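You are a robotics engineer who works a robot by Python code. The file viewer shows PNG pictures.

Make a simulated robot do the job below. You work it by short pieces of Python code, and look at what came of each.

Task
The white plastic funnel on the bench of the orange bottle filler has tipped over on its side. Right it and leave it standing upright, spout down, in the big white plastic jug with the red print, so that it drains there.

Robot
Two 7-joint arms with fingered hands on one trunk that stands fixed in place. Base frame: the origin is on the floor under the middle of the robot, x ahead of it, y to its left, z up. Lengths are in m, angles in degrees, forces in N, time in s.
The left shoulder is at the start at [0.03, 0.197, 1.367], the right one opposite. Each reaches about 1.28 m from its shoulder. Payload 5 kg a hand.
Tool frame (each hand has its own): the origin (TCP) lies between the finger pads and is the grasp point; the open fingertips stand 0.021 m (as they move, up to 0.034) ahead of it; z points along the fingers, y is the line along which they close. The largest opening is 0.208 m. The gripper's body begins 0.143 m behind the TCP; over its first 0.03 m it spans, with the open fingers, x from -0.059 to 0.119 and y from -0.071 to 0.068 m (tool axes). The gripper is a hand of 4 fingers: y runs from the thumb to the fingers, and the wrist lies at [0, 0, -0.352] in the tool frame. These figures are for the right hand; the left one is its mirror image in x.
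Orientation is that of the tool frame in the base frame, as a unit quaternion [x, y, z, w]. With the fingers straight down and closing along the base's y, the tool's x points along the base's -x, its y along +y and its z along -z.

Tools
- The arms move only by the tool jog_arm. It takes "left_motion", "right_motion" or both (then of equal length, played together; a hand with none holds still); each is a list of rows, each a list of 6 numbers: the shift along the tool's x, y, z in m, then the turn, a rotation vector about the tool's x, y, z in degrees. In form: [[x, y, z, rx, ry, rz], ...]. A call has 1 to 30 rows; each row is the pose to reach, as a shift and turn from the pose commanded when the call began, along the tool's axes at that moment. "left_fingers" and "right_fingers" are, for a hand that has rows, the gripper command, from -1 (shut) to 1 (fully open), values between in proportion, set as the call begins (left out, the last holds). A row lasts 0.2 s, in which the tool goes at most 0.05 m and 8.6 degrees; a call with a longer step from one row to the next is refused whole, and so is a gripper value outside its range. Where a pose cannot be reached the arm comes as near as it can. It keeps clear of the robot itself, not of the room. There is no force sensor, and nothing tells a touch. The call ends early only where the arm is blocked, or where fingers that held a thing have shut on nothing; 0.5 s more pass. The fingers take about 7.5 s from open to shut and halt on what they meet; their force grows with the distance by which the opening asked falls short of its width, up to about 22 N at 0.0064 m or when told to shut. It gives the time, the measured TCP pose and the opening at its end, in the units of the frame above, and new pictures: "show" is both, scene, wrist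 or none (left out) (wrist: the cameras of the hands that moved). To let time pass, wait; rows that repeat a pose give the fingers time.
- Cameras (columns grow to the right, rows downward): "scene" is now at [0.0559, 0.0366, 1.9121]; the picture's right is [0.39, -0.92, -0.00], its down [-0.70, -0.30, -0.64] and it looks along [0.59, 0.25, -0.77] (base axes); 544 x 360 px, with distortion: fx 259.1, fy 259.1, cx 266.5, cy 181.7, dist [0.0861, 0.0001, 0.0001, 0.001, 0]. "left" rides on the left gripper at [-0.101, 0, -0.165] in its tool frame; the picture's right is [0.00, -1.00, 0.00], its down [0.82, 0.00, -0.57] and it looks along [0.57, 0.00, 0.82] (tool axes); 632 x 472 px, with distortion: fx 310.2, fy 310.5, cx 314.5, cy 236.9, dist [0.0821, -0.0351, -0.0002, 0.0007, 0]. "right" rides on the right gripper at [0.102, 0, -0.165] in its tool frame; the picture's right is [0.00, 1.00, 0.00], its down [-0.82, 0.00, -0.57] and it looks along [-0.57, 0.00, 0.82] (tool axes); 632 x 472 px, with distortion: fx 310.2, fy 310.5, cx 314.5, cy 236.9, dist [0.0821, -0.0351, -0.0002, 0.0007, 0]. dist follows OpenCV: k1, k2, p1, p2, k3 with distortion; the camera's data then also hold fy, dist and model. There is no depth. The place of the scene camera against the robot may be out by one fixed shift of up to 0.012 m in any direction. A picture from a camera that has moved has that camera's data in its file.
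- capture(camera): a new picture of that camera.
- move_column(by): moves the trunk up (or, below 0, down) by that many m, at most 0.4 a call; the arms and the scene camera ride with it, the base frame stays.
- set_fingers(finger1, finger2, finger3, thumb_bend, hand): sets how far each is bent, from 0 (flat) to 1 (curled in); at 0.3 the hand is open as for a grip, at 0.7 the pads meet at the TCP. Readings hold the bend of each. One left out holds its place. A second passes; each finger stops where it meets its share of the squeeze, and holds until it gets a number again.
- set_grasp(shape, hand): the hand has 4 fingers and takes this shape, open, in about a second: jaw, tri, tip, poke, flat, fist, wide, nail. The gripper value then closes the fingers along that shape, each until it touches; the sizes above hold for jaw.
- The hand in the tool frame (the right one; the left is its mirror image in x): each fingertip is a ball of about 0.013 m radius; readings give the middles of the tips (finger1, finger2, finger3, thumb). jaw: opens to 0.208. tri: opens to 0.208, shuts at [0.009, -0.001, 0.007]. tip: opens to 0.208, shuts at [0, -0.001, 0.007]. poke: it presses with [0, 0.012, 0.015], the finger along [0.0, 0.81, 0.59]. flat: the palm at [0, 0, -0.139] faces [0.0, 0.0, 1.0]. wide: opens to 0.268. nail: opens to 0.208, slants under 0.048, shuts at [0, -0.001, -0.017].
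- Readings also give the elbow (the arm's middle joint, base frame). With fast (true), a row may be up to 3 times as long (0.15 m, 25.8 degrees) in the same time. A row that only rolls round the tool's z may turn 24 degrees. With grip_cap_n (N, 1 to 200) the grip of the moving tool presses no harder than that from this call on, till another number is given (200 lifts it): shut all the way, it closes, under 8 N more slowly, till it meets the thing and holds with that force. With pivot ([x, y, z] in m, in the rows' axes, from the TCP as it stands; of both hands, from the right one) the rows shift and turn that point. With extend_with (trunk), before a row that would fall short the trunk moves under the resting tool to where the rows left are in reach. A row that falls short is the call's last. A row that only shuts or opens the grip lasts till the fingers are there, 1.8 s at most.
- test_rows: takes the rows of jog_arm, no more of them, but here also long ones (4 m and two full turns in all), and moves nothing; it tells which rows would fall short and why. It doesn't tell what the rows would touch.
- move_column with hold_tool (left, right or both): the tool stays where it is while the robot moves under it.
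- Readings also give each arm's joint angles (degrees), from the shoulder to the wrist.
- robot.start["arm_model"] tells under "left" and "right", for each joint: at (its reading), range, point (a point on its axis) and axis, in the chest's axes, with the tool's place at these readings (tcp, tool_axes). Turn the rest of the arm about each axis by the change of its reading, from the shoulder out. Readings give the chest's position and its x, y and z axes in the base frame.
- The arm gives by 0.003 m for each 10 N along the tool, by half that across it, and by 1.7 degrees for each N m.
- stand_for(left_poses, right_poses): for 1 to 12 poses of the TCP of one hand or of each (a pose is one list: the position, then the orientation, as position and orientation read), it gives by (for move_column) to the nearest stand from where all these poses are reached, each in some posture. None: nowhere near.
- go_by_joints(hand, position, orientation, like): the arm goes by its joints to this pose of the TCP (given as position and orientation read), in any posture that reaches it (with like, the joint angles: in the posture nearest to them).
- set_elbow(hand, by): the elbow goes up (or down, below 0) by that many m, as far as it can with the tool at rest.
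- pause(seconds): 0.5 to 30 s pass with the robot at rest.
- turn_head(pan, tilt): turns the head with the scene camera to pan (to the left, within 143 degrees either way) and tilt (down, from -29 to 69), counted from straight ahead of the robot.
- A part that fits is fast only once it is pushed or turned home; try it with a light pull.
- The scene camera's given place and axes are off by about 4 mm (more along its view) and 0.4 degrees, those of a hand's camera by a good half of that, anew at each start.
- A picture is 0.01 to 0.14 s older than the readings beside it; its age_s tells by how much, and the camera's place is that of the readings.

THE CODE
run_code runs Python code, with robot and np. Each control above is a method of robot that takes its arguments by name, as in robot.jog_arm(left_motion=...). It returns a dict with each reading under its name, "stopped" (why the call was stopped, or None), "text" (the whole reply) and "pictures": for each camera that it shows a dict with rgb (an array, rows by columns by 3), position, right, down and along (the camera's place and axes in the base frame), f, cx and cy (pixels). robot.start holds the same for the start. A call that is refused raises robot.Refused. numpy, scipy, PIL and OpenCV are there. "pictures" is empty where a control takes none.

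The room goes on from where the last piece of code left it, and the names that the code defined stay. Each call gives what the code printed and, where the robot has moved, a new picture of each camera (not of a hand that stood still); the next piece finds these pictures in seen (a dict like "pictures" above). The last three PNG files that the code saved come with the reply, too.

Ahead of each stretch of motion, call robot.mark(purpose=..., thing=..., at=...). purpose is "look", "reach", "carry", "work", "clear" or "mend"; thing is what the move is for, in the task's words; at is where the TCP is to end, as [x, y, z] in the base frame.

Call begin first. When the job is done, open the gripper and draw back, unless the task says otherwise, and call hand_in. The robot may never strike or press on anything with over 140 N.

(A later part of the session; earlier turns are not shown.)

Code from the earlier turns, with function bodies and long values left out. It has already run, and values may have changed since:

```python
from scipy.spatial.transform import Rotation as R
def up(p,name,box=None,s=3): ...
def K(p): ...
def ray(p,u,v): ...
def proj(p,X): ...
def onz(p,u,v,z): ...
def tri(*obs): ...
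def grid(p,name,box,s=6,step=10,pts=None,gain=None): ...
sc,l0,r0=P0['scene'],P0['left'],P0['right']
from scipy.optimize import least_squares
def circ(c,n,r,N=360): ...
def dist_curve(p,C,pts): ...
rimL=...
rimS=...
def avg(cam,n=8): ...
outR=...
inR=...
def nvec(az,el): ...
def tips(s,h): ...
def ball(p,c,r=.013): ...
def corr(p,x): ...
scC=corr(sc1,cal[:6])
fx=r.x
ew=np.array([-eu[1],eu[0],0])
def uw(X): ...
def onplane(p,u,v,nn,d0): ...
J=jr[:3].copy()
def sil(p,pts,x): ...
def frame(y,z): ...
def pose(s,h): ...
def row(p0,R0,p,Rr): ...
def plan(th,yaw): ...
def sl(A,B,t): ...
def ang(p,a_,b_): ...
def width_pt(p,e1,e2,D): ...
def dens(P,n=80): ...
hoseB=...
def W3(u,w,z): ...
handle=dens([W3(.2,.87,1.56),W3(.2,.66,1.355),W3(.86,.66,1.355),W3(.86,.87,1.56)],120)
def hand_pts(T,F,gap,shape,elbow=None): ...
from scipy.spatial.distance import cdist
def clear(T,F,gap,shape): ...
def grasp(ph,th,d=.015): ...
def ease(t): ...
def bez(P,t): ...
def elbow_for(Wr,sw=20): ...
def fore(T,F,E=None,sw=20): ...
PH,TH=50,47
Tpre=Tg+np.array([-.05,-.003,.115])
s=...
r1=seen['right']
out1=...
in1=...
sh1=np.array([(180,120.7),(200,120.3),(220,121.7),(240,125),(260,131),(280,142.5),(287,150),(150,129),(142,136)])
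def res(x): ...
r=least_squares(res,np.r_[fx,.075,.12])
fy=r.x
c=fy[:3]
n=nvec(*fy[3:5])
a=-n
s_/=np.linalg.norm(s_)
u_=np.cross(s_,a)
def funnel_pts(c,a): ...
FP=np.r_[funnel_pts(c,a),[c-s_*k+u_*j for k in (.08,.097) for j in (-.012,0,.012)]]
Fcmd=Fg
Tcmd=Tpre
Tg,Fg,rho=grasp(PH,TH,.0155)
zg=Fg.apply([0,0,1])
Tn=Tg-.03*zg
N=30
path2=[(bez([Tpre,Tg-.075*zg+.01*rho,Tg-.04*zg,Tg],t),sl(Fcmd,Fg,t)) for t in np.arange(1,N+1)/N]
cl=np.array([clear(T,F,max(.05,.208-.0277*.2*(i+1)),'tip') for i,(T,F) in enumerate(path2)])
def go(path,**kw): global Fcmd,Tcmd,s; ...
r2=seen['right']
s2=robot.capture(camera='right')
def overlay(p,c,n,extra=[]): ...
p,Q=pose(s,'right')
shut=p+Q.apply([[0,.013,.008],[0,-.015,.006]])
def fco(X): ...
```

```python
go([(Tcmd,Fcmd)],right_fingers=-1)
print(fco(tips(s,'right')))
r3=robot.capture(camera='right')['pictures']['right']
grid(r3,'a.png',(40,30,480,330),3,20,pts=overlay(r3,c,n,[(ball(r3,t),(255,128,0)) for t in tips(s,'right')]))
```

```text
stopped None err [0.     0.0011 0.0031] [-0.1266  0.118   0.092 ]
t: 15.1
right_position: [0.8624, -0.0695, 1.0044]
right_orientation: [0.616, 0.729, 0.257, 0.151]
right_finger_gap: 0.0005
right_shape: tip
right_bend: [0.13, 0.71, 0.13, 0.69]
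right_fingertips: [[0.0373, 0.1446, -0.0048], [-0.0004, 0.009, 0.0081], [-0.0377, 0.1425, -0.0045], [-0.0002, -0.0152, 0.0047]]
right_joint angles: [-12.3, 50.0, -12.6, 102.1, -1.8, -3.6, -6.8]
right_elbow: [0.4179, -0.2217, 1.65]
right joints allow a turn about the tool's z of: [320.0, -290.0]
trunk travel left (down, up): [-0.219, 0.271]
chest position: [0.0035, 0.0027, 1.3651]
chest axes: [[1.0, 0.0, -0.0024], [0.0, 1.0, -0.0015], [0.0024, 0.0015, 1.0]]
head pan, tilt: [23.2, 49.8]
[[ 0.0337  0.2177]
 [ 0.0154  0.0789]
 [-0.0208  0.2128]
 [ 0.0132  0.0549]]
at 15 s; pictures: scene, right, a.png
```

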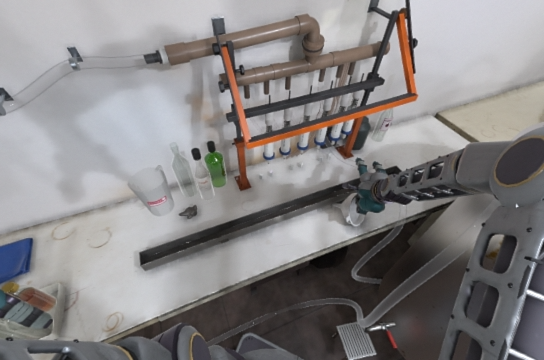

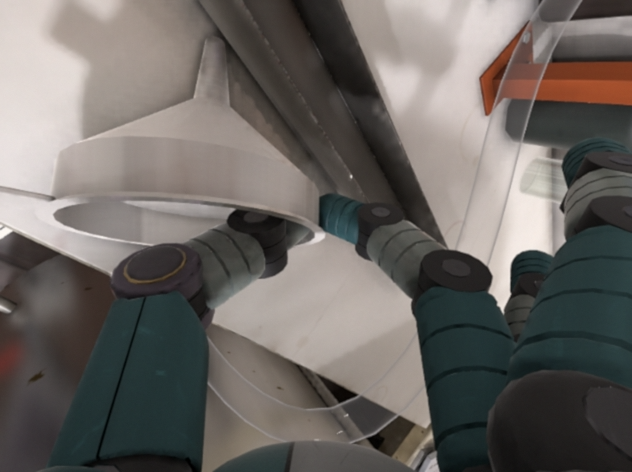

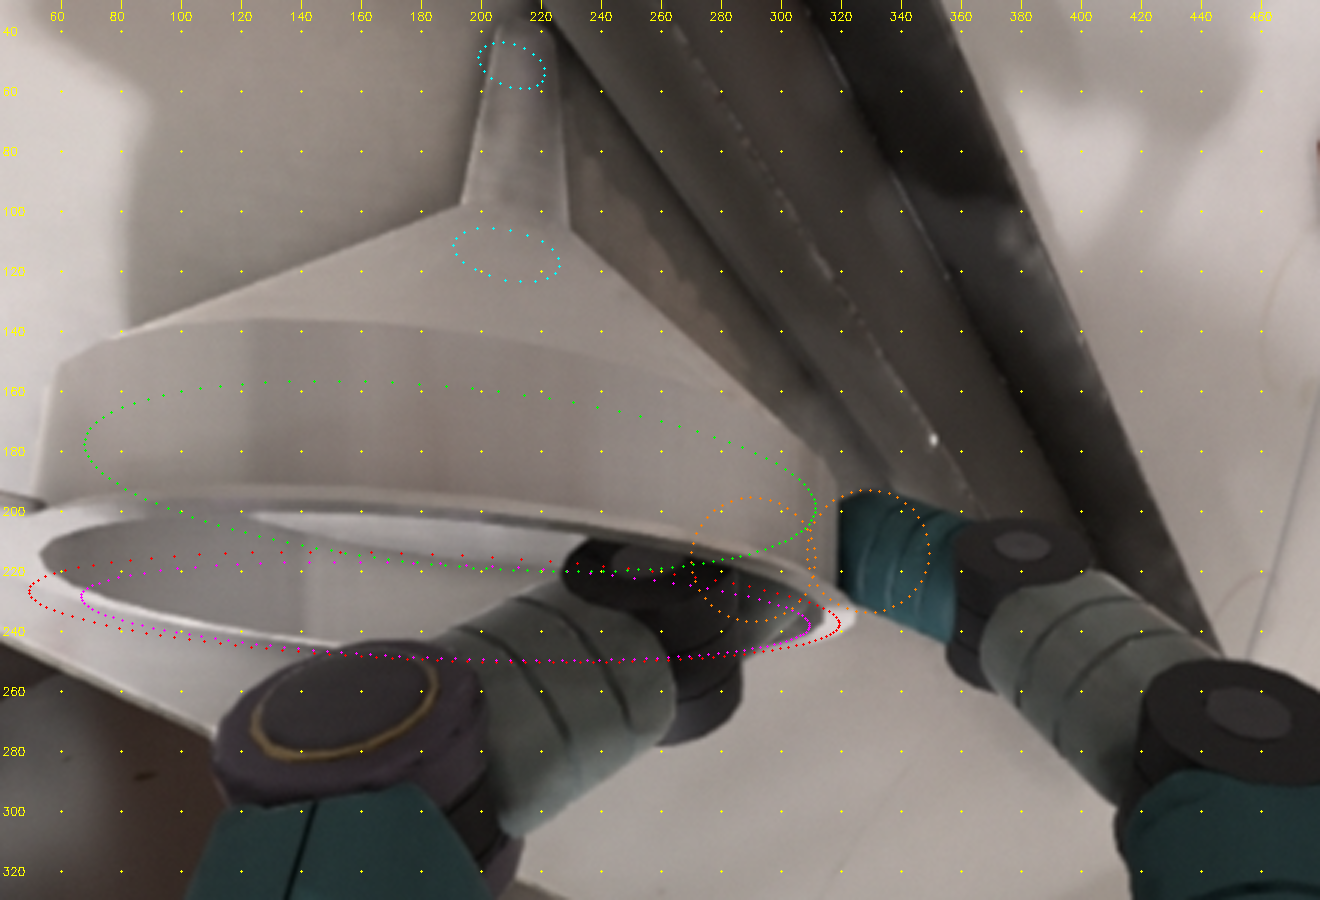

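```python
def fitf(p,c0,n0,outp,inp,shp,neck,tip):
    e1=np.cross(n0,[1,0,0.]);e1/=np.linalg.norm(e1);e2=np.cross(n0,e1)
    def un(x):
        nn=n0+x[3]*e1+x[4]*e2;return x[:3],nn/np.linalg.norm(nn)
    def res(x):
        cc,nn=un(x)
        return np.r_[dist_curve(p,circ(cc,nn,.0724),np.array(outp,float)),dist_curve(p,circ(cc,nn,.0661),np.array(inp,float)),dist_curve(p,circ(cc-.025*nn,nn,.0677),np.array(shp,float)),proj(p,cc-.0825*nn)[0]-neck,proj(p,cc-.125*nn)[0]-tip]
    r=least_squares(res,np.r_[c0,0,0]);print('res',r.fun.round(1));return un(r.x)
c3,n3=fitf(r3,c,n,[(324.5,236),(318,241.5),(120,195),(200,198.5),(260,208)],[(53,214),(62,206.5),(90,201.5),(130,200),(200,203),(260,212),(300,224.5),(314,235),(80,231),(115,240),(145,245)],[(130,136),(170,137.5),(220,144),(260,155),(90,138.5),(60,151),(318,192)],(211.5,101),(214.5,42))
print(c3,n3,np.degrees(np.arccos(n3@n)),funnel_pts(c3,-n3)[:,2].min())
grid(r3,'a.png',(20,20,400,280),3,20,pts=overlay(r3,c3,n3))
p,Q=pose(s,'right');cT=Q.inv().apply(c3-p);aT=Q.inv().apply(-n3);print(cT,aT)
X=tips(s,'right')-c3;d=X@-n3;print(np.c_[d,np.linalg.norm(X+np.outer(d,n3),axis=1)])
def upright(aT,az):
    # funnel axis down, tool z heading az
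    return R.align_vectors([[0,0,-1],[np.cos(np.radians(az)),np.sin(np.radians(az)),0]],[aT,[0,0,1]],weights=[np.inf,1])[0]
FJ=upright(aT,66);print(FJ.as_matrix(),np.degrees((Fcmd.inv()*FJ).magnitude()),np.array([J[0],J[1],1.127])-FJ.apply(cT))
```

```text
res [ 0.6 -0.4  0.1 -0.6  0.5  1.6 -0.2 -0.3 -0.2 -0.6  0.1  1.8  1.1 -0.2
 -1.4 -1.9  0.3  0.2 -0.4  0.5 -0.7  0.1  0.1 -0.6  2.9 -0.3  0.5]
[ 0.8026 -0.0807  0.9765] [-0.2533 -0.8257  0.5041] 2.085311103806264 0.9060647167162115
[-0.002  -0.0659 -0.0113] [0.7077 0.0149 0.7063]
[[ 0.0355  0.2113]
 [ 0.0159  0.0757]
 [-0.0174  0.2108]
 [ 0.0133  0.0515]]
[[-0.268  -0.9194  0.2879]
 [-0.6537  0.393   0.6467]
 [-0.7077 -0.0149 -0.7063]] 139.28024271758633 [0.4548 0.7841 1.1166]
at 15 s; pictures: a.png
```

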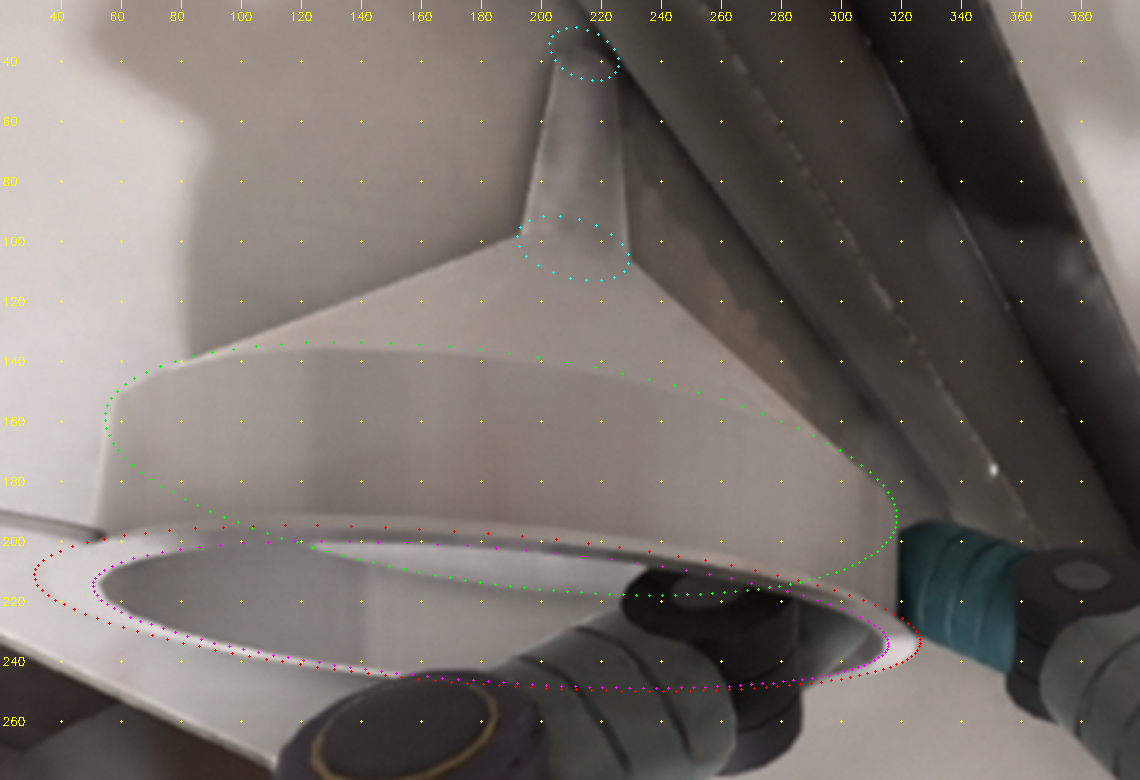

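```python
FP_saved=FP;FP=np.array([[9,9,9.]])
tray=np.concatenate([dens([W3(-.262,w,z),W3(.965,w,z)],200) for w in (.615,.671) for z in (.91,.93,.9525)])
bott=np.concatenate([circ([x,y,z],[0,0,1],r_,16) for x,y in[(.645,.693),(.6555,.594),(.751,.589)] for z,r_ in[(1.0,.04),(1.05,.04),(1.1,.04),(1.15,.02),(1.2,.018)]])
def fclear(T,F):
    X=T+F.apply(funnel_pts(cT,aT));H,r_=hand_pts(T,F,0,'tip')
    return np.array([X[:,2].min()-.9,cdist(X,tray).min(),cdist(X,hoseB).min()-.014,cdist(X,handle).min()-.02,cdist(X,bott).min(),(cdist(H,bott).min(1)-r_).min(),1.0-(X@ew).max()])
T0,F0=Tcmd.copy(),Fcmd
Tl=T0+np.array([-.02,0,.09])
pathA=[(bez([T0,T0+[-.004,-.004,.05],Tl],ease(t)*.5+.5*t),F0) for t in np.arange(1,7)/6]
TJ=np.array([J[0],J[1],1.127])-FJ.apply(cT)
Tab=TJ+[-.012,-.025,.145]
pathB=[(bez([Tl,Tl+[-.13,.07,.10],[.42,.25,1.27],Tab],ease(t)*.5+.5*t),sl(F0,FJ,ease(min(1,t*1.1)))) for t in np.arange(1,31)/30]
for T,F in pathA+pathB: print(T,clear(T,F,0,'tip')[1:],fore(T,F,sw=12),fclear(T,F))
print(max(np.linalg.norm(pathB[i][0]-pathB[i+1][0]) for i in range(29)),max(np.degrees((pathB[i][1].inv()*pathB[i+1][1]).magnitude()) for i in range(29)))
t=robot.test_rows(right_motion=[row(T0,F0,*w) for w in [pathA[-1]]+pathB[1::2]+[(TJ+[0,0,.1],FJ),(TJ,FJ)]])['text'];print(t)
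if 'every row is in reach' in t:
    robot.mark(purpose='carry',thing='white plastic funnel',at=[float(v) for v in TJ])
    go(pathA)
```

```text
[ 0.8612 -0.0715  1.0132] [0.0532 0.1167 0.1695 0.1565 0.0858] 0.055 [0.0151 0.0132 0.0924 0.3092 0.5396 0.5298 0.3981]
[ 0.8589 -0.0723  1.03  ] [0.0694 0.1166 0.1548 0.1561 0.1027] 0.06 [0.0319 0.0168 0.0848 0.2942 0.5381 0.5326 0.4003]
[ 0.8554 -0.0726  1.0488] [0.0773 0.1118 0.1373 0.1564 0.1214] 0.064 [0.0507 0.0207 0.0788 0.278  0.5364 0.5358 0.403 ]
[ 0.8508 -0.0723  1.0667] [0.0842 0.1057 0.1211 0.1576 0.1394] 0.069 [0.0686 0.0331 0.0757 0.263  0.5346 0.5388 0.406 ]
[ 0.846  -0.0715  1.0815] [0.0914 0.1019 0.1083 0.1593 0.1542] 0.075 [0.0834 0.0459 0.0755 0.2511 0.5329 0.5413 0.4088]
[ 0.8424 -0.0706  1.0913] [0.0968 0.1002 0.0998 0.1609 0.1639] 0.078 [0.0932 0.0549 0.0765 0.2434 0.5317 0.5428 0.4108]
[ 0.8351 -0.0666  1.0967] [0.1053 0.0993 0.0952 0.1659 0.1694] 0.081 [0.0985 0.0608 0.0832 0.24   0.5275 0.5408 0.4137]
[ 0.8261 -0.0614  1.1031] [0.1161 0.0974 0.0899 0.1715 0.1756] 0.084 [0.1044 0.0675 0.0916 0.2369 0.5232 0.5388 0.4181]
[ 0.8155 -0.055   1.1102] [0.1293 0.0945 0.0834 0.1781 0.1826] 0.086 [0.1108 0.0751 0.1013 0.2335 0.5188 0.537  0.4238]
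[ 0.8032 -0.047   1.118 ] [0.1451 0.0915 0.0764 0.1859 0.1902] 0.089 [0.1177 0.0835 0.1131 0.2303 0.5138 0.5356 0.4305]
[ 0.7892 -0.0374  1.1263] [0.1637 0.0887 0.0684 0.1935 0.1982] 0.091 [0.1234 0.0925 0.1264 0.227  0.5083 0.5318 0.4381]
[ 0.7735 -0.0259  1.1352] [0.1837 0.0868 0.0608 0.2021 0.2065] 0.094 [0.1289 0.1018 0.1416 0.2233 0.5026 0.5113 0.4461]
[ 0.7562 -0.0125  1.1443] [0.2057 0.0863 0.0543 0.2125 0.2153] 0.096 [0.1345 0.1112 0.1588 0.219  0.4965 0.4843 0.4543]
[0.7375 0.0031 1.1538] [0.2301 0.0877 0.0442 0.2251 0.2244] 0.1 [0.1402 0.1206 0.1778 0.214  0.49   0.4567 0.462 ]
[0.7175 0.021  1.1633] [0.2557 0.0928 0.0343 0.2402 0.2338] 0.106 [0.146  0.1295 0.1986 0.2081 0.4828 0.4298 0.4664]
[0.6965 0.0412 1.1728] [0.2834 0.1021 0.0263 0.258  0.2434] 0.115 [0.1521 0.1377 0.2211 0.201  0.4708 0.4052 0.4652]
[0.6746 0.0639 1.1823] [0.3132 0.1149 0.0205 0.2786 0.2531] 0.127 [0.1584 0.1449 0.2455 0.1924 0.4575 0.382  0.462 ]
[0.6522 0.0891 1.1915] [0.343  0.1304 0.0172 0.3017 0.2629] 0.142 [0.165  0.1508 0.2719 0.1826 0.4427 0.3553 0.4567]
[0.6297 0.1168 1.2005] [0.3714 0.1487 0.0168 0.3235 0.2725] 0.161 [0.172  0.1554 0.3004 0.1712 0.4256 0.3338 0.4493]
[0.6072 0.147  1.209 ] [0.4018 0.1702 0.0185 0.347  0.282 ] 0.182 [0.1793 0.1586 0.331  0.1585 0.4061 0.3177 0.4394]
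[0.5853 0.1796 1.2171] [0.4341 0.1944 0.0225 0.3724 0.2912] 0.206 [0.1868 0.1607 0.3639 0.1445 0.3823 0.3081 0.4259]
[0.5641 0.2144 1.2246] [0.4685 0.2211 0.0551 0.3996 0.3   ] 0.233 [0.1945 0.1619 0.3992 0.1295 0.352  0.2925 0.4095]
[0.544  0.2514 1.2314] [0.5048 0.2499 0.0934 0.4289 0.3078] 0.263 [0.2023 0.163  0.4344 0.1144 0.3205 0.2831 0.3907]
[0.5254 0.2903 1.2376] [0.5416 0.2813 0.1117 0.4602 0.3149] 0.295 [0.2101 0.1646 0.4683 0.1006 0.286  0.2802 0.3697]
[0.5083 0.3308 1.2431] [0.5749 0.3151 0.1043 0.4934 0.3212] 0.327 [0.2176 0.1675 0.5041 0.0967 0.2486 0.2639 0.3464]
[0.4931 0.3726 1.2478] [0.6096 0.3511 0.0938 0.5286 0.3267] 0.358 [0.2248 0.1724 0.5414 0.0993 0.2118 0.2404 0.3213]
[0.4799 0.4153 1.2519] [0.6452 0.3889 0.0938 0.5652 0.3315] 0.388 [0.2314 0.1797 0.5792 0.0981 0.1761 0.2177 0.2947]
[0.4687 0.4585 1.2551] [0.6808 0.428  0.1029 0.6031 0.3354] 0.414 [0.2373 0.185  0.6171 0.1016 0.1435 0.1961 0.2668]
[0.4596 0.5018 1.2577] [0.7159 0.4679 0.1188 0.6417 0.3386] 0.436 [0.2424 0.1905 0.653  0.1171 0.1156 0.1803 0.2383]
[0.4526 0.5446 1.2596] [0.7434 0.5078 0.1403 0.6805 0.341 ] 0.454 [0.2465 0.1985 0.6867 0.1434 0.0956 0.1692 0.2093]
[0.4474 0.5863 1.261 ] [0.7702 0.5471 0.1585 0.7188 0.3425] 0.466 [0.2496 0.209  0.7182 0.1758 0.0849 0.1649 0.1808]
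[0.444  0.6265 1.2618] [0.7962 0.5851 0.1814 0.7561 0.3425] 0.474 [0.2516 0.2216 0.7473 0.2102 0.0832 0.1639 0.1529]
[0.4422 0.6645 1.2622] [0.821  0.6211 0.2068 0.7916 0.3418] 0.477 [0.2525 0.2351 0.7739 0.2435 0.0864 0.1637 0.1264]
[0.4415 0.6997 1.2622] [0.8437 0.6543 0.2318 0.8247 0.3418] 0.48 [0.2526 0.249  0.7982 0.274  0.0791 0.1589 0.1019]
[0.4418 0.7314 1.262 ] [0.8635 0.6842 0.2547 0.8544 0.3416] 0.483 [0.2524 0.263  0.8201 0.3012 0.0768 0.1564 0.0792]
[0.4428 0.7591 1.2616] [0.8802 0.7103 0.2747 0.8802 0.3412] 0.485 [0.252  0.2763 0.8392 0.3249 0.0792 0.1558 0.0589]
0.04489765573287352 7.656214308075703
every row is in reach
right fingertips at the last pose, as now bent (base frame): [[0.313, 0.814, 1.094], [0.449, 0.794, 1.114], [0.334, 0.862, 1.146], [0.472, 0.782, 1.116]]
stopped None err [-0.0009 -0.0002  0.0029] [-0.2937  0.259   0.1266]
t: 16.8
right_position: [0.8415, -0.0708, 1.0942]
right_orientation: [0.616, 0.729, 0.259, 0.151]
right_finger_gap: 0.0005
right_shape: tip
right_bend: [0.26, 0.71, 0.25, 0.69]
right_fingertips: [[0.0369, 0.1247, 0.0057], [-0.0004, 0.009, 0.0081], [-0.0374, 0.125, 0.0059], [-0.0002, -0.0152, 0.0047]]
right_joint angles: [-17.9, 40.9, -16.0, 106.3, -0.9, 2.0, -5.9]
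right_elbow: [0.3599, -0.2242, 1.7146]
right joints allow a turn about the tool's z of: [260.0, -240.0]
trunk travel left (down, up): [-0.219, 0.271]
chest position: [0.0031, 0.0028, 1.3651]
chest axes: [[1.0, 0.0, -0.0021], [0.0, 1.0, -0.0015], [0.0021, 0.0015, 1.0]]
head pan, tilt: [23.2, 49.8]
at 17 s; pictures: scene, right
```

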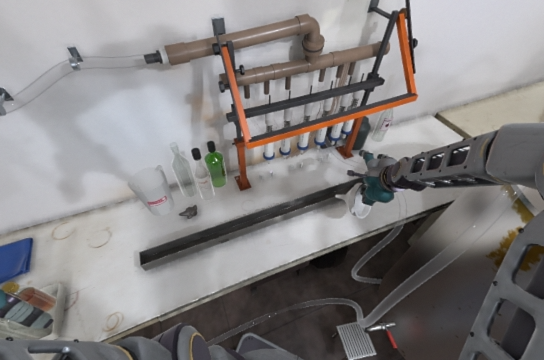

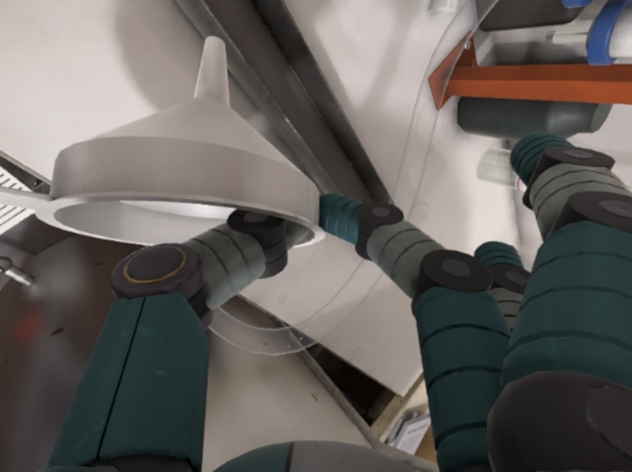

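```python
import time
for i in range(2):
    time.sleep(1.5)
    q=robot.capture(camera='right');print({k:v for k,v in q.items() if k!='pictures'})
r4=q['pictures']['right']
p,Q=pose(s,'right')
grid(r4,'a.png',(0,0,632,472),2,50,pts=overlay(r4,p+Q.apply(cT),-Q.apply(aT),[(ball(r4,t),(255,128,0)) for t in tips(s,'right')]))
Tab=TJ+[-.02,-.045,.145]
pathB=[(bez([Tl,Tl+[-.16,.07,.02],[.50,.17,1.10],[.36,.42,1.28],Tab],ease(t)*.5+.5*t),sl(F0,FJ,ease(min(1,t*1.15)))) for t in np.arange(1,31)/30]
for T,F in pathB: print(T,clear(T,F,0,'tip')[1:],fore(T,F,sw=12),fclear(T,F))
print(max(np.linalg.norm(pathB[i][0]-pathB[i+1][0]) for i in range(29)),max(np.degrees((pathB[i][1].inv()*pathB[i+1][1]).magnitude()) for i in range(29)))
print(robot.test_rows(right_motion=[row(Tcmd,Fcmd,*w) for w in pathB])['text'])
```

```text
{'stopped': None, 'text': 'taken', 'taken': ''}
{'stopped': None, 'text': 'taken', 'taken': ''}
[ 0.8306 -0.0653  1.0927] [0.1075 0.0986 0.0997 0.1681 0.1653] 0.08 [0.0944 0.0588 0.0875 0.2448 0.5258 0.5388 0.4159]
[ 0.8168 -0.0586  1.0942] [0.1208 0.0954 0.0997 0.1764 0.1667] 0.082 [0.0955 0.0634 0.1004 0.247  0.5197 0.5346 0.4229]
[ 0.8009 -0.0503  1.0958] [0.137  0.091  0.099  0.1861 0.1682] 0.082 [0.0963 0.0689 0.1154 0.2496 0.5134 0.5307 0.4312]
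[ 0.7832 -0.0402  1.0976] [0.1562 0.0862 0.0985 0.1953 0.1698] 0.083 [0.0972 0.0754 0.1321 0.2528 0.5071 0.5245 0.4406]
[ 0.7639 -0.0283  1.0996] [0.1785 0.0814 0.0974 0.2055 0.1713] 0.083 [0.096  0.0826 0.1506 0.2558 0.5009 0.5107 0.4507]
[ 0.7429 -0.0144  1.1019] [0.2039 0.0774 0.0968 0.2177 0.1731] 0.083 [0.0947 0.0905 0.1707 0.2587 0.4947 0.4829 0.461 ]
[0.7207 0.0016 1.1046] [0.2319 0.0762 0.0966 0.232  0.1755] 0.087 [0.0936 0.0986 0.1923 0.2604 0.4885 0.4542 0.4711]
[0.6974 0.0199 1.1079] [0.26   0.0786 0.0914 0.2486 0.1785] 0.092 [0.093  0.1066 0.2152 0.2608 0.4782 0.4264 0.4805]
[0.6732 0.0404 1.112 ] [0.2888 0.0849 0.0867 0.2677 0.1825] 0.098 [0.0933 0.114  0.2394 0.2596 0.4669 0.4014 0.4832]
[0.6485 0.0632 1.1169] [0.3194 0.0956 0.0829 0.2894 0.1876] 0.108 [0.0947 0.1203 0.2646 0.2564 0.4548 0.3749 0.4823]
[0.6236 0.0883 1.1229] [0.3515 0.1112 0.0806 0.3137 0.1939] 0.124 [0.0976 0.1251 0.2912 0.2505 0.4419 0.3477 0.4792]
[0.5987 0.1157 1.1299] [0.3812 0.1306 0.0787 0.3407 0.2016] 0.143 [0.1022 0.1283 0.3186 0.2423 0.4277 0.3269 0.4737]
[0.5742 0.1453 1.138 ] [0.411  0.153  0.0786 0.3678 0.2106] 0.165 [0.1087 0.1297 0.3477 0.2315 0.4072 0.314  0.4656]
[0.5505 0.1769 1.1472] [0.4425 0.1779 0.0833 0.3926 0.2209] 0.191 [0.117  0.1295 0.3784 0.2183 0.3797 0.2992 0.4547]
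[0.5279 0.2104 1.1574] [0.4759 0.2051 0.1081 0.4186 0.2324] 0.218 [0.1272 0.1283 0.4112 0.2028 0.3501 0.2873 0.4401]
[0.5068 0.2456 1.1683] [0.5111 0.2344 0.1413 0.4459 0.2444] 0.248 [0.1389 0.1269 0.4462 0.1853 0.3199 0.2841 0.4231]
[0.4874 0.2823 1.1798] [0.5479 0.2659 0.1685 0.4745 0.2568] 0.279 [0.1519 0.1265 0.4797 0.1685 0.2894 0.2887 0.4037]
[0.47   0.3202 1.1916] [0.5841 0.2993 0.1619 0.5044 0.2695] 0.312 [0.1657 0.1284 0.5134 0.1568 0.2598 0.283  0.3821]
[0.4549 0.359  1.2034] [0.6174 0.3346 0.1468 0.5357 0.2821] 0.344 [0.18   0.1337 0.5487 0.1485 0.2325 0.2682 0.3587]
[0.4422 0.3985 1.2147] [0.6513 0.3713 0.1386 0.568  0.2943] 0.375 [0.1941 0.1427 0.5849 0.1405 0.2051 0.2515 0.3338]
[0.432  0.4381 1.2254] [0.6853 0.4089 0.1373 0.6012 0.3057] 0.404 [0.2075 0.1551 0.6208 0.1356 0.1758 0.2326 0.3074]
[0.4244 0.4777 1.2351] [0.7182 0.4468 0.1438 0.6349 0.3159] 0.43 [0.2197 0.1685 0.6559 0.1387 0.1514 0.2174 0.2802]
[0.4194 0.5167 1.2435] [0.7459 0.4845 0.157  0.6686 0.3248] 0.45 [0.2304 0.178  0.6878 0.151  0.1316 0.2043 0.2523]
[0.4167 0.5548 1.2505] [0.7694 0.5211 0.1734 0.7019 0.3319] 0.465 [0.2392 0.1885 0.7168 0.1709 0.1166 0.1959 0.2246]
[0.4163 0.5915 1.2558] [0.7919 0.5562 0.1859 0.7343 0.3363] 0.476 [0.2457 0.2004 0.7428 0.1953 0.1083 0.1905 0.1971]
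[0.4177 0.6264 1.2596] [0.8129 0.5893 0.2018 0.7653 0.3392] 0.482 [0.25   0.2128 0.7654 0.2213 0.105  0.1858 0.1706]
[0.4207 0.6591 1.2619] [0.8319 0.6197 0.2191 0.7944 0.3414] 0.484 [0.2522 0.2255 0.785  0.2471 0.1051 0.1838 0.1453]
[0.4249 0.6891 1.2628] [0.8484 0.6472 0.2362 0.8207 0.3423] 0.485 [0.2531 0.2385 0.8022 0.2707 0.0947 0.1755 0.1211]
[0.4297 0.7159 1.2626] [0.8621 0.6716 0.2517 0.844  0.3422] 0.486 [0.253  0.2512 0.8172 0.292  0.0872 0.168  0.0987]
[0.4348 0.7391 1.2616] [0.873  0.6925 0.2651 0.8641 0.3412] 0.486 [0.252  0.263  0.8299 0.3104 0.0829 0.162  0.0787]
0.04333523342339407 7.9948806664029
every row is in reach
right fingertips at the last pose, as now bent (base frame): [[0.314, 0.768, 1.232], [0.429, 0.748, 1.259], [0.333, 0.817, 1.284], [0.451, 0.736, 1.261]]
at 17 s; pictures: scene, a.png
```

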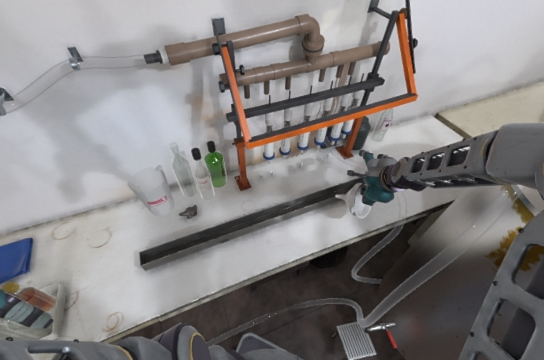

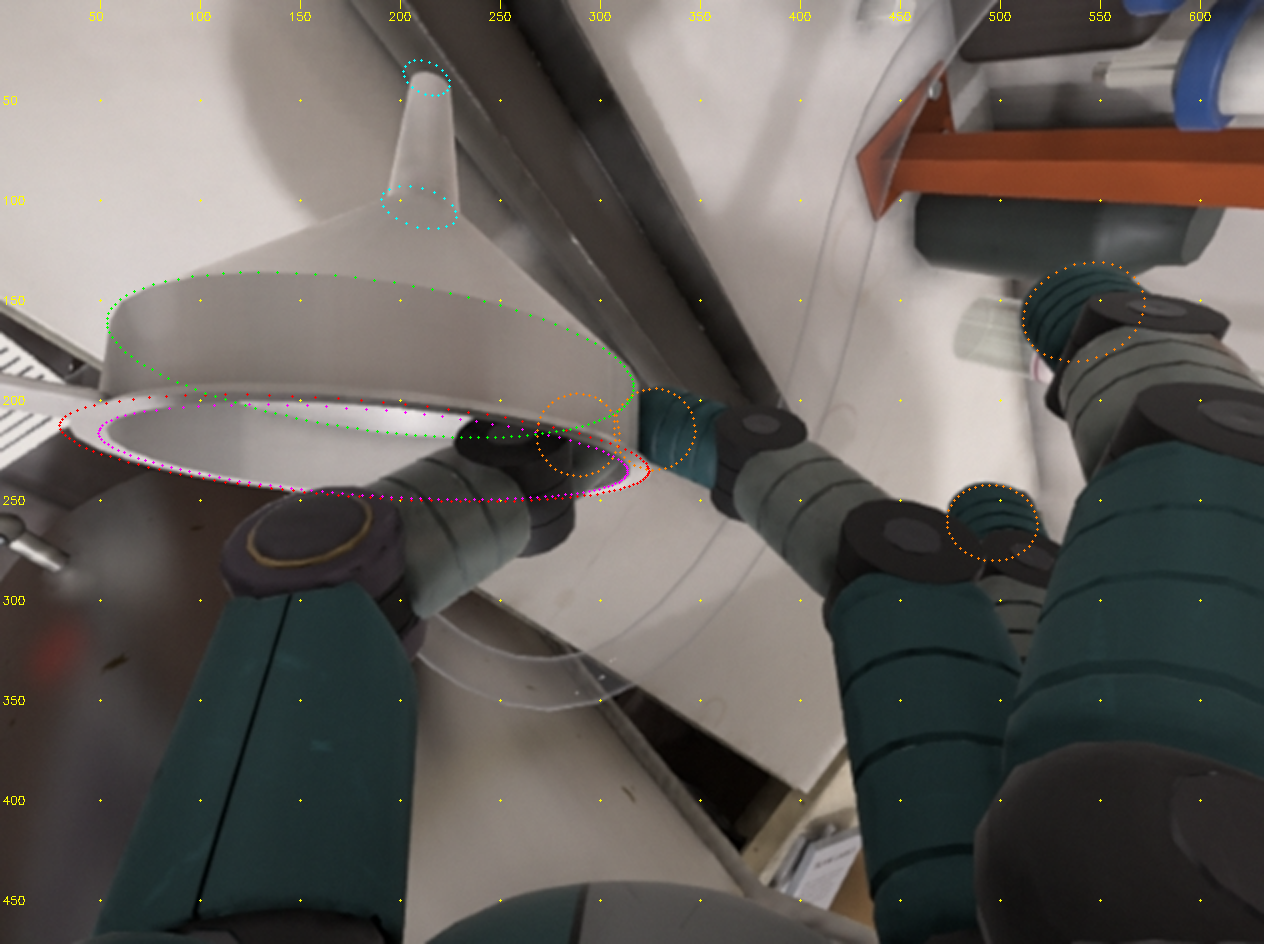

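```python
robot.mark(purpose='carry',thing='white plastic funnel',at=[float(v) for v in TJ])
go(pathB)
```

```text
stopped None err [ 0.0005 -0.0011  0.0026] [ 0.3189 -0.1418  0.0406]
t: 23.3
right_position: [0.4353, 0.738, 1.2642]
right_orientation: [-0.51, 0.77, 0.204, 0.326]
right_finger_gap: 0.0005
right_shape: tip
right_bend: [0.26, 0.71, 0.25, 0.69]
right_fingertips: [[0.0369, 0.1247, 0.0057], [-0.0004, 0.009, 0.0081], [-0.0374, 0.125, 0.0059], [-0.0003, -0.0145, 0.004]]
right_joint angles: [-66.1, 61.1, 1.8, 76.0, -29.8, 17.8, -67.3]
right_elbow: [0.2085, 0.1163, 1.6867]
right joints allow a turn about the tool's z of: [200.0, -130.0]
trunk travel left (down, up): [-0.219, 0.271]
chest position: [0.0018, 0.0047, 1.3654]
chest axes: [[1.0, 0.0, -0.0011], [0.0, 1.0, -0.0036], [0.0011, 0.0036, 1.0]]
head pan, tilt: [23.2, 49.8]
at 23 s; pictures: scene, right
```

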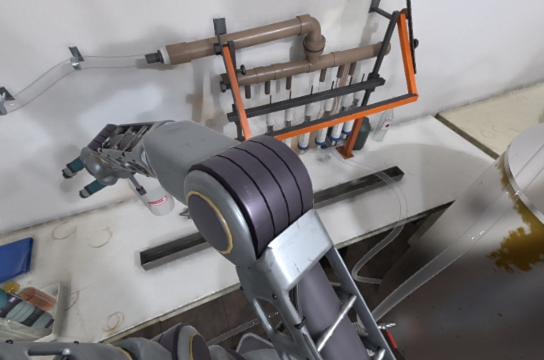

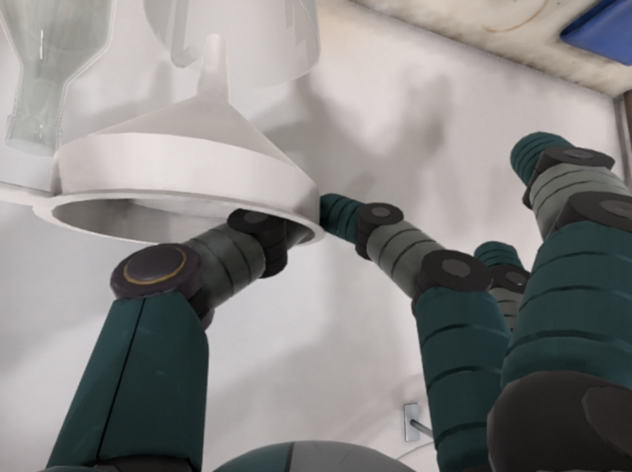

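```python
r5=avg('right',6);s5=s
p,Q=pose(s,'right')
grid(r5,'a.png',(20,0,400,280),3,20,pts=overlay(r5,p+Q.apply(cT),-Q.apply(aT),[(proj(r5,circ(J,[0,0,1],.0655,120)),(0,0,255))]))
grid(r5,'b.png',(130,0,340,120),7,10,gain=(140,225))
```

```text
at 23 s; pictures: a.png, b.png
```

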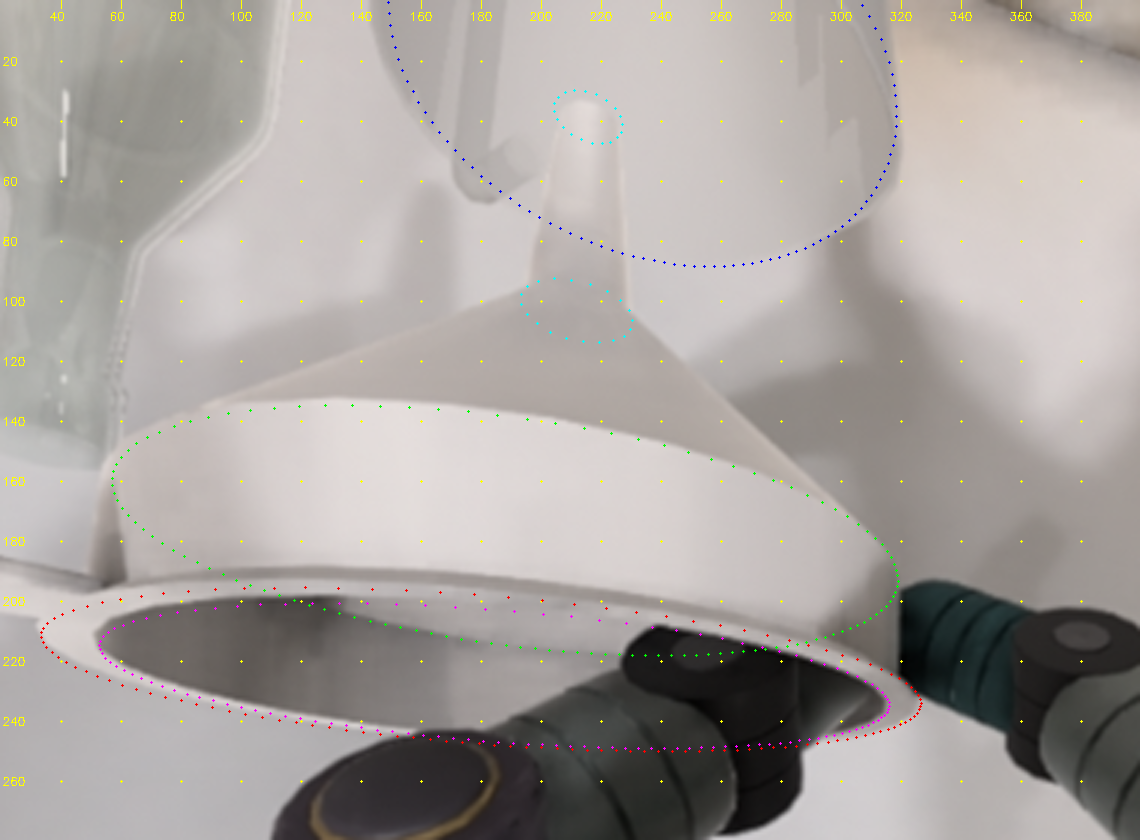

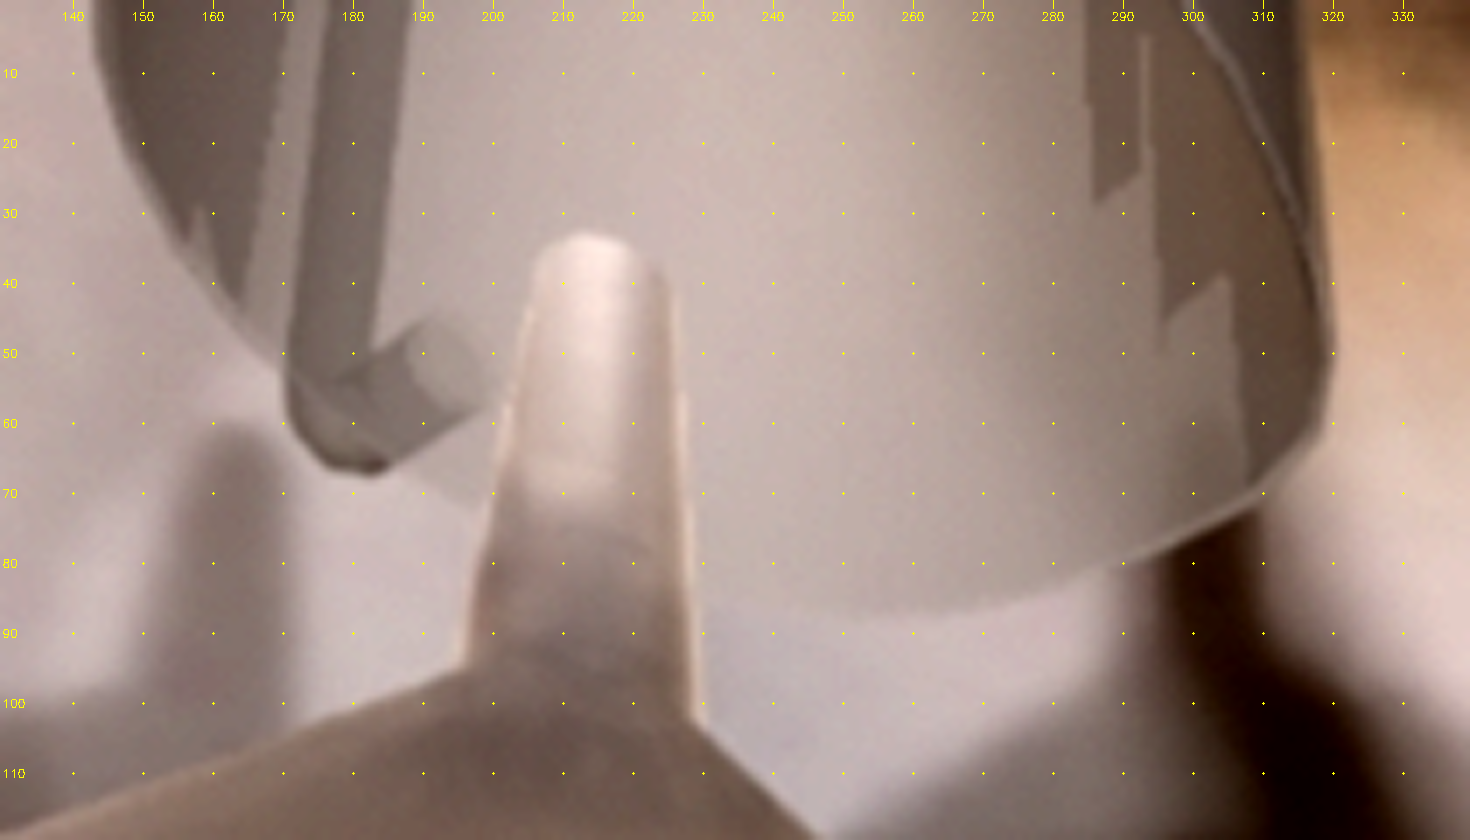

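```python
rim5=np.array([(143,5),(146.5,19),(153,32),(161,43.5),(170,53),(187,67.5),(197,72.5),(235,86),(250,88),(265,87.7),(280,84),(300,3),(306,11),(311,21)],float)
rimL2=rimL[[0,1,2,3,4,10,11,12,13,14,15,16,17,18,19]]
def res(x):
    l=corr(l0,x[4:10]);C=circ(x[:3],[0,0,1],x[3])
    return np.r_[dist_curve(r5,C,rim5),dist_curve(l,C,rimL2)*.5,dist_curve(scC,C,rimS[1:]),x[4:7]/.003,x[7:10]/.004]
r=least_squares(res,np.r_[J,.066,np.zeros(6)]);print(r.x,r.fun.round(1));J2=r.x[:3].copy();RJ=r.x[3]
c5,n5=fitf(r5,p+Q.apply(cT),-Q.apply(aT),[(325.5,234),(318,241),(33,208),(60,221.5)],[(51.5,212),(62,204),(90,199),(130,197.5),(200,201),(280,215.5),(314,234),(80,228.5),(115,237.5),(145,243)],[(130,132.7),(170,134.5),(220,141.5),(260,152.5),(90,135),(58,148.5),(318,190)],(212.3,98.5),(215.5,40))
print(c5,n5);cT=Q.inv().apply(c5-p);aT=Q.inv().apply(-n5);print(cT,aT)
FJ=upright(aT,66)
off=p-Tcmd;dQ=Fcmd.inv()*Q
TJ=np.array([J2[0],J2[1],J2[2]+.028])-FJ.apply(cT);print(TJ,np.degrees((Q.inv()*FJ).as_rotvec()))
T1=TJ+[0,0,.015]-off;F1=FJ*dQ.inv()
pathC=[(bez([Tcmd,[T1[0],T1[1],Tcmd[2]-.01],T1+[0,0,.06],T1],ease(t)*.6+.4*t),sl(Fcmd,F1,t)) for t in np.arange(1,13)/12]
rimJ=circ(J2,[0,0,1],RJ,120)
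cl=[cdist(T+off+(F*dQ).apply(funnel_pts(cT,aT)),rimJ).min() for T,F in pathC];print(np.array(cl))
if np.linalg.norm(J2-J)<.008 and min(cl)>.007:
    robot.mark(purpose='carry',thing='white plastic funnel',at=[float(v) for v in TJ])
    go(pathC)
    r6=avg('right',6);p,Q=pose(s,'right')
    grid(r6,'a.png',(20,0,400,280),3,20,pts=overlay(r6,p+Q.apply(cT),-Q.apply(aT),[(proj(r6,rimJ),(0,0,255))]))
    grid(r6,'b.png',(40,40,350,220),5,10,gain=(120,225))
```

```text
[ 0.5155  0.7489  1.1013  0.0648  0.0024 -0.0033 -0.0022  0.0012  0.0015
  0.0012] [-0.4 -0.2  0.1  0.1  0.3 -0.4  0.6  0.7  0.3 -0.2 -0.3  1.6  0.2 -0.8
  0.  -0.2  0.1 -0.2 -0.2 -0.1 -0.1  0.2 -0.2 -0.1 -0.1 -0.   0.   0.1
  0.3 -0.5  0.1  0.8 -1.7 -0.6 -0.4 -0.1 -0.2 -0.4  0.8 -1.1 -0.7  0.3
  0.4  0.3]
res [ 0.2 -1.   1.3  3.2  0.1  0.8  0.5  0.3 -0.2  0.8  1.1 -1.  -1.9 -2.7
  0.2  0.1 -0.5  0.1 -0.8 -0.8  0.5 -0.4  3.   0.2 -0.3]
[0.4926 0.7047 1.2735] [ 0.0018 -0.0004  1.    ]
[-0.0002 -0.066  -0.0113] [0.7097 0.0202 0.7042]
[0.4578 0.7817 1.1198] [-0.3152 -0.0316 -0.4592]
[0.0527 0.0526 0.0522 0.0516 0.0512 0.0522 0.0545 0.0498 0.0373 0.0287
 0.0183 0.0119]
stopped None err [ 0.0006 -0.      0.0027] [ 0.2253 -0.3524  0.2589]
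t: 26.3
right_position: [0.4579, 0.7827, 1.135]
right_orientation: [-0.512, 0.767, 0.207, 0.326]
right_finger_gap: 0.0005
right_shape: tip
right_bend: [0.26, 0.71, 0.25, 0.69]
right_fingertips: [[0.0369, 0.1247, 0.0057], [-0.0004, 0.009, 0.0081], [-0.0374, 0.125, 0.0059], [-0.0003, -0.0145, 0.004]]
right_joint angles: [-65.4, 74.6, -0.1, 67.6, -31.2, 11.7, -66.1]
right_elbow: [0.2239, 0.1775, 1.5952]
right joints allow a turn about the tool's z of: [230.0, -130.0]
trunk travel left (down, up): [-0.219, 0.271]
chest position: [0.0017, 0.0063, 1.3655]
chest axes: [[1.0, 0.0, -0.0013], [0.0, 1.0, -0.0041], [0.0013, 0.0041, 1.0]]
head pan, tilt: [23.2, 49.8]
at 26 s; pictures: scene, right, a.png, b.png
```

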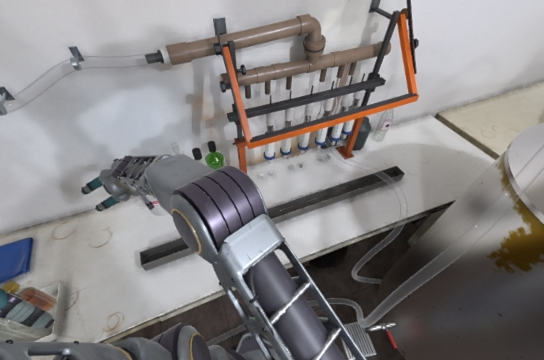

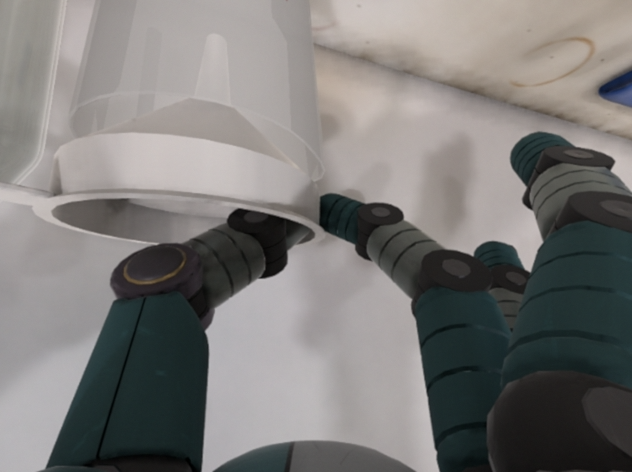

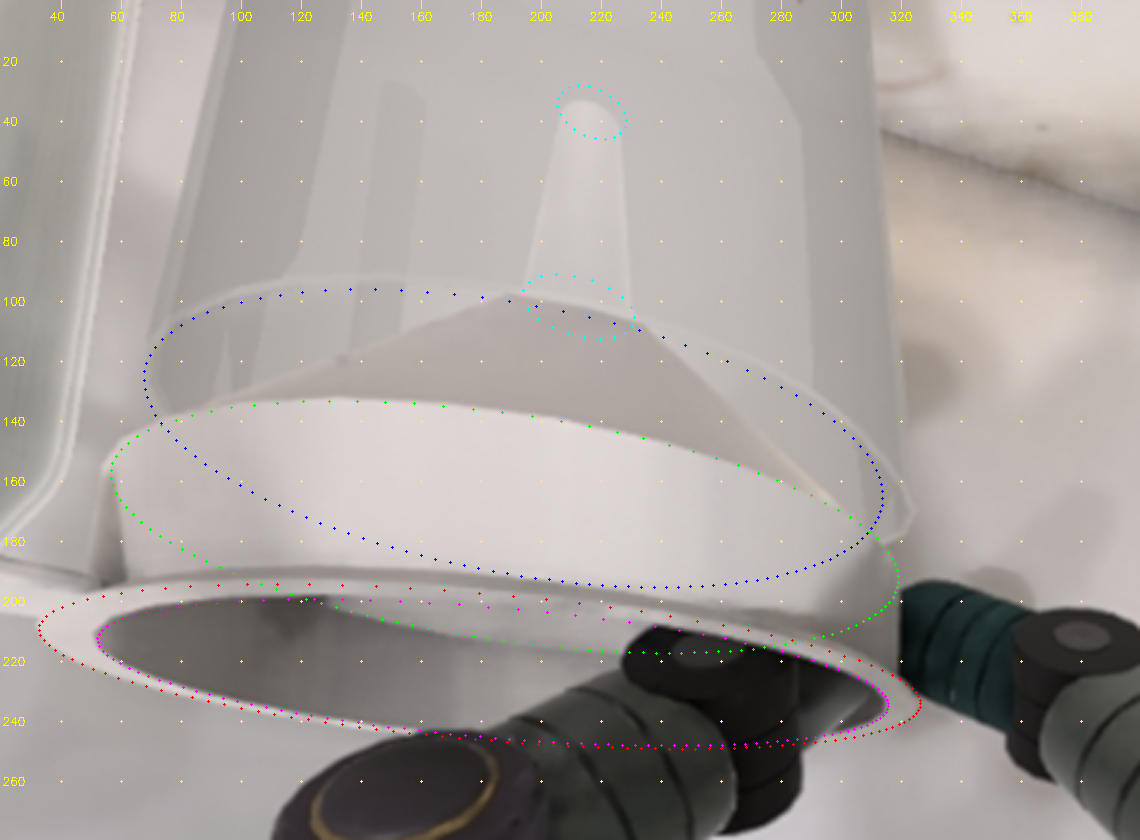

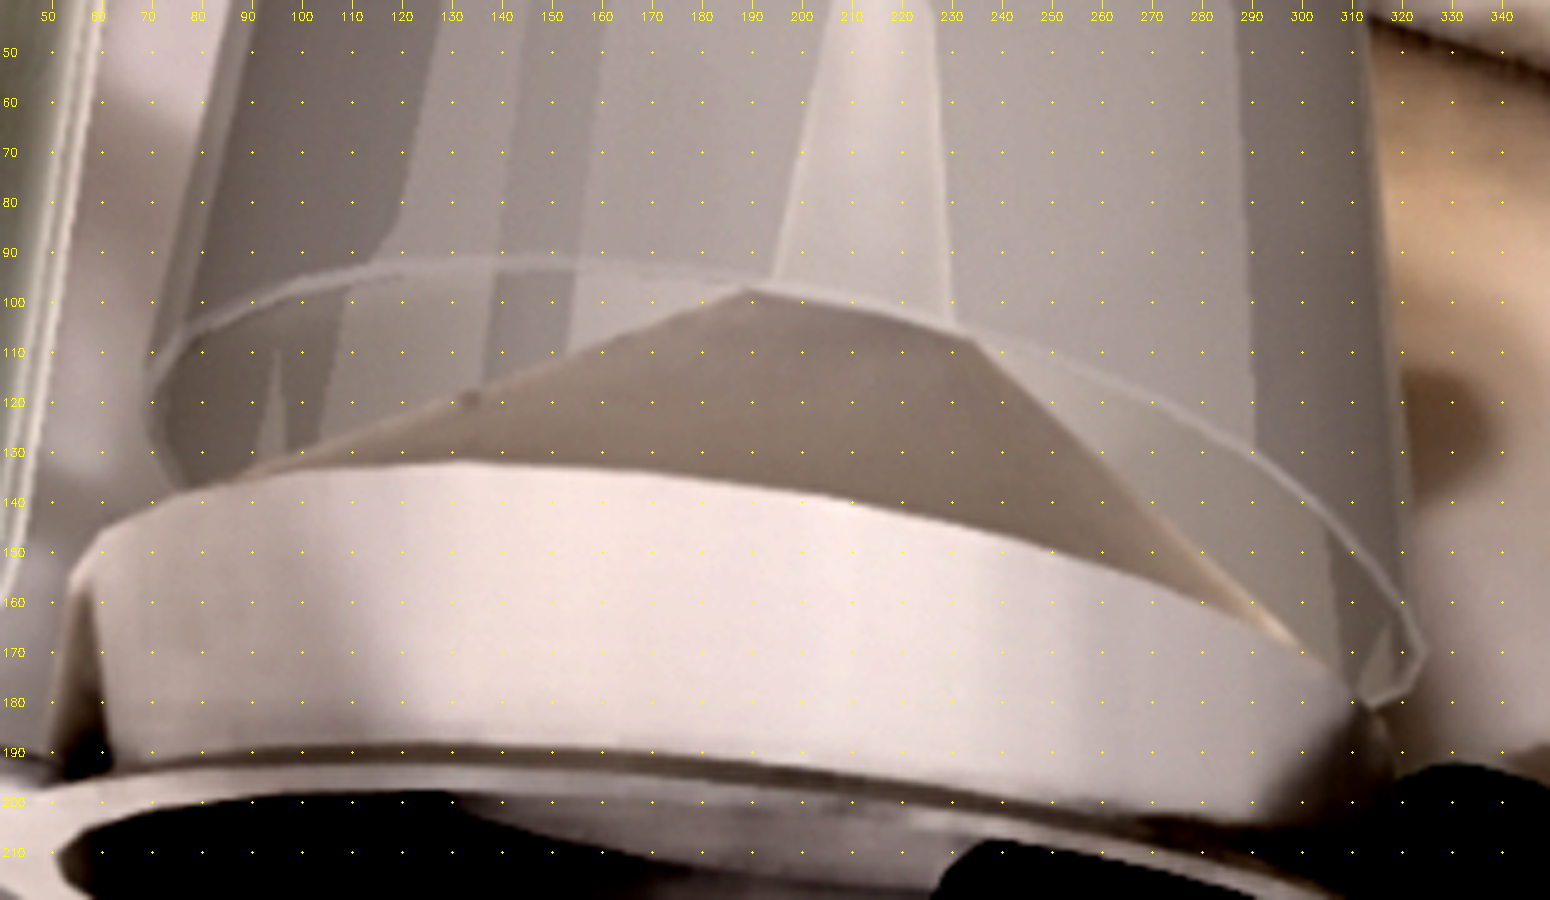

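```python
rim6=np.array([(74,137),(69.5,129),(68,120),(71,110),(80,102.5),(100,95),(120,91.5),(140,90.5),(170,92.5),(200,96.3),(230,103.7),(250,110.5),(270,118.5),(290,129.5)],float)
def res(x):
    l=corr(l0,x[4:10]);C=circ(x[:3],[0,0,1],x[3])
    return np.r_[dist_curve(r6,C,rim6),dist_curve(r5,C,rim5),dist_curve(l,C,rimL2)*.5,x[4:7]/.003,x[7:10]/.004]
r=least_squares(res,np.r_[J2,RJ,np.zeros(6)]);print(r.x,r.fun.round(1));J3=r.x[:3].copy();RJ=r.x[3]
p,Q=pose(s,'right');cw=p+Q.apply(cT);print(cw,Q.apply(aT))
d=np.array([J3[0],J3[1],J3[2]+.0298])-cw;print(d)
if np.linalg.norm(d[:2])<.005 and -.018<d[2]<-.011:
    T_=Tcmd.copy()
    robot.mark(purpose='carry',thing='white plastic funnel',at=[float(v) for v in p+d])
    go([(T_+d*np.array([min(1,2*t),min(1,2*t),t]),Fcmd) for t in (.35,.65,.87,1)])
    r7=avg('right',4);p,Q=pose(s,'right');rimJ=circ(J3,[0,0,1],RJ,120)
    grid(r7,'a.png',(20,0,400,280),3,20,pts=overlay(r7,p+Q.apply(cT),-Q.apply(aT),[(proj(r7,rimJ),(0,0,255))]))
    grid(r7,'b.png',(40,80,350,240),5,10,gain=(100,225))
```

```text
[ 0.5184  0.7517  1.0973  0.0662  0.0055 -0.0024 -0.0013  0.0026  0.0007
  0.0013] [-0.2  0.   0.1 -0.7 -0.3  0.1 -0.1 -0.   0.5 -0.2 -0.   0.2 -0.3 -0.5
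  0.4  0.3  0.4  0.2  0.3 -0.5  0.4  0.4 -0.1 -0.7 -0.7  1.9  0.4 -0.8
  0.1 -0.1  0.2 -0.1 -0.2 -0.1 -0.2  0.2 -0.2 -0.1 -0.1  0.   0.1  0.1
  0.4  1.8 -0.8 -0.4  0.6  0.2  0.3]
[0.5155 0.7498 1.1442] [-0.0021  0.0049 -1.    ]
[ 0.0029  0.0019 -0.0171]
stopped None err [0.0006 0.0014 0.0038] [ 0.3132 -0.2935  0.2219]
t: 27.3
right_position: [0.4608, 0.7861, 1.119]
right_orientation: [-0.512, 0.767, 0.206, 0.326]
right_finger_gap: 0.0005
right_shape: tip
right_bend: [0.26, 0.71, 0.25, 0.69]
right_fingertips: [[0.0369, 0.1247, 0.0057], [-0.0004, 0.009, 0.0081], [-0.0374, 0.125, 0.0059], [-0.0003, -0.0145, 0.004]]
right_joint angles: [-65.4, 76.1, -0.6, 66.8, -31.4, 10.9, -65.9]
right_elbow: [0.2301, 0.1855, 1.5834]
right joints allow a turn about the tool's z of: [230.0, -130.0]
trunk travel left (down, up): [-0.219, 0.271]
chest position: [0.0017, 0.0061, 1.3655]
chest axes: [[1.0, 0.0, -0.0012], [0.0, 1.0, -0.004], [0.0012, 0.004, 1.0]]
head pan, tilt: [23.2, 49.8]
at 27 s; pictures: scene, right, a.png, b.png
```

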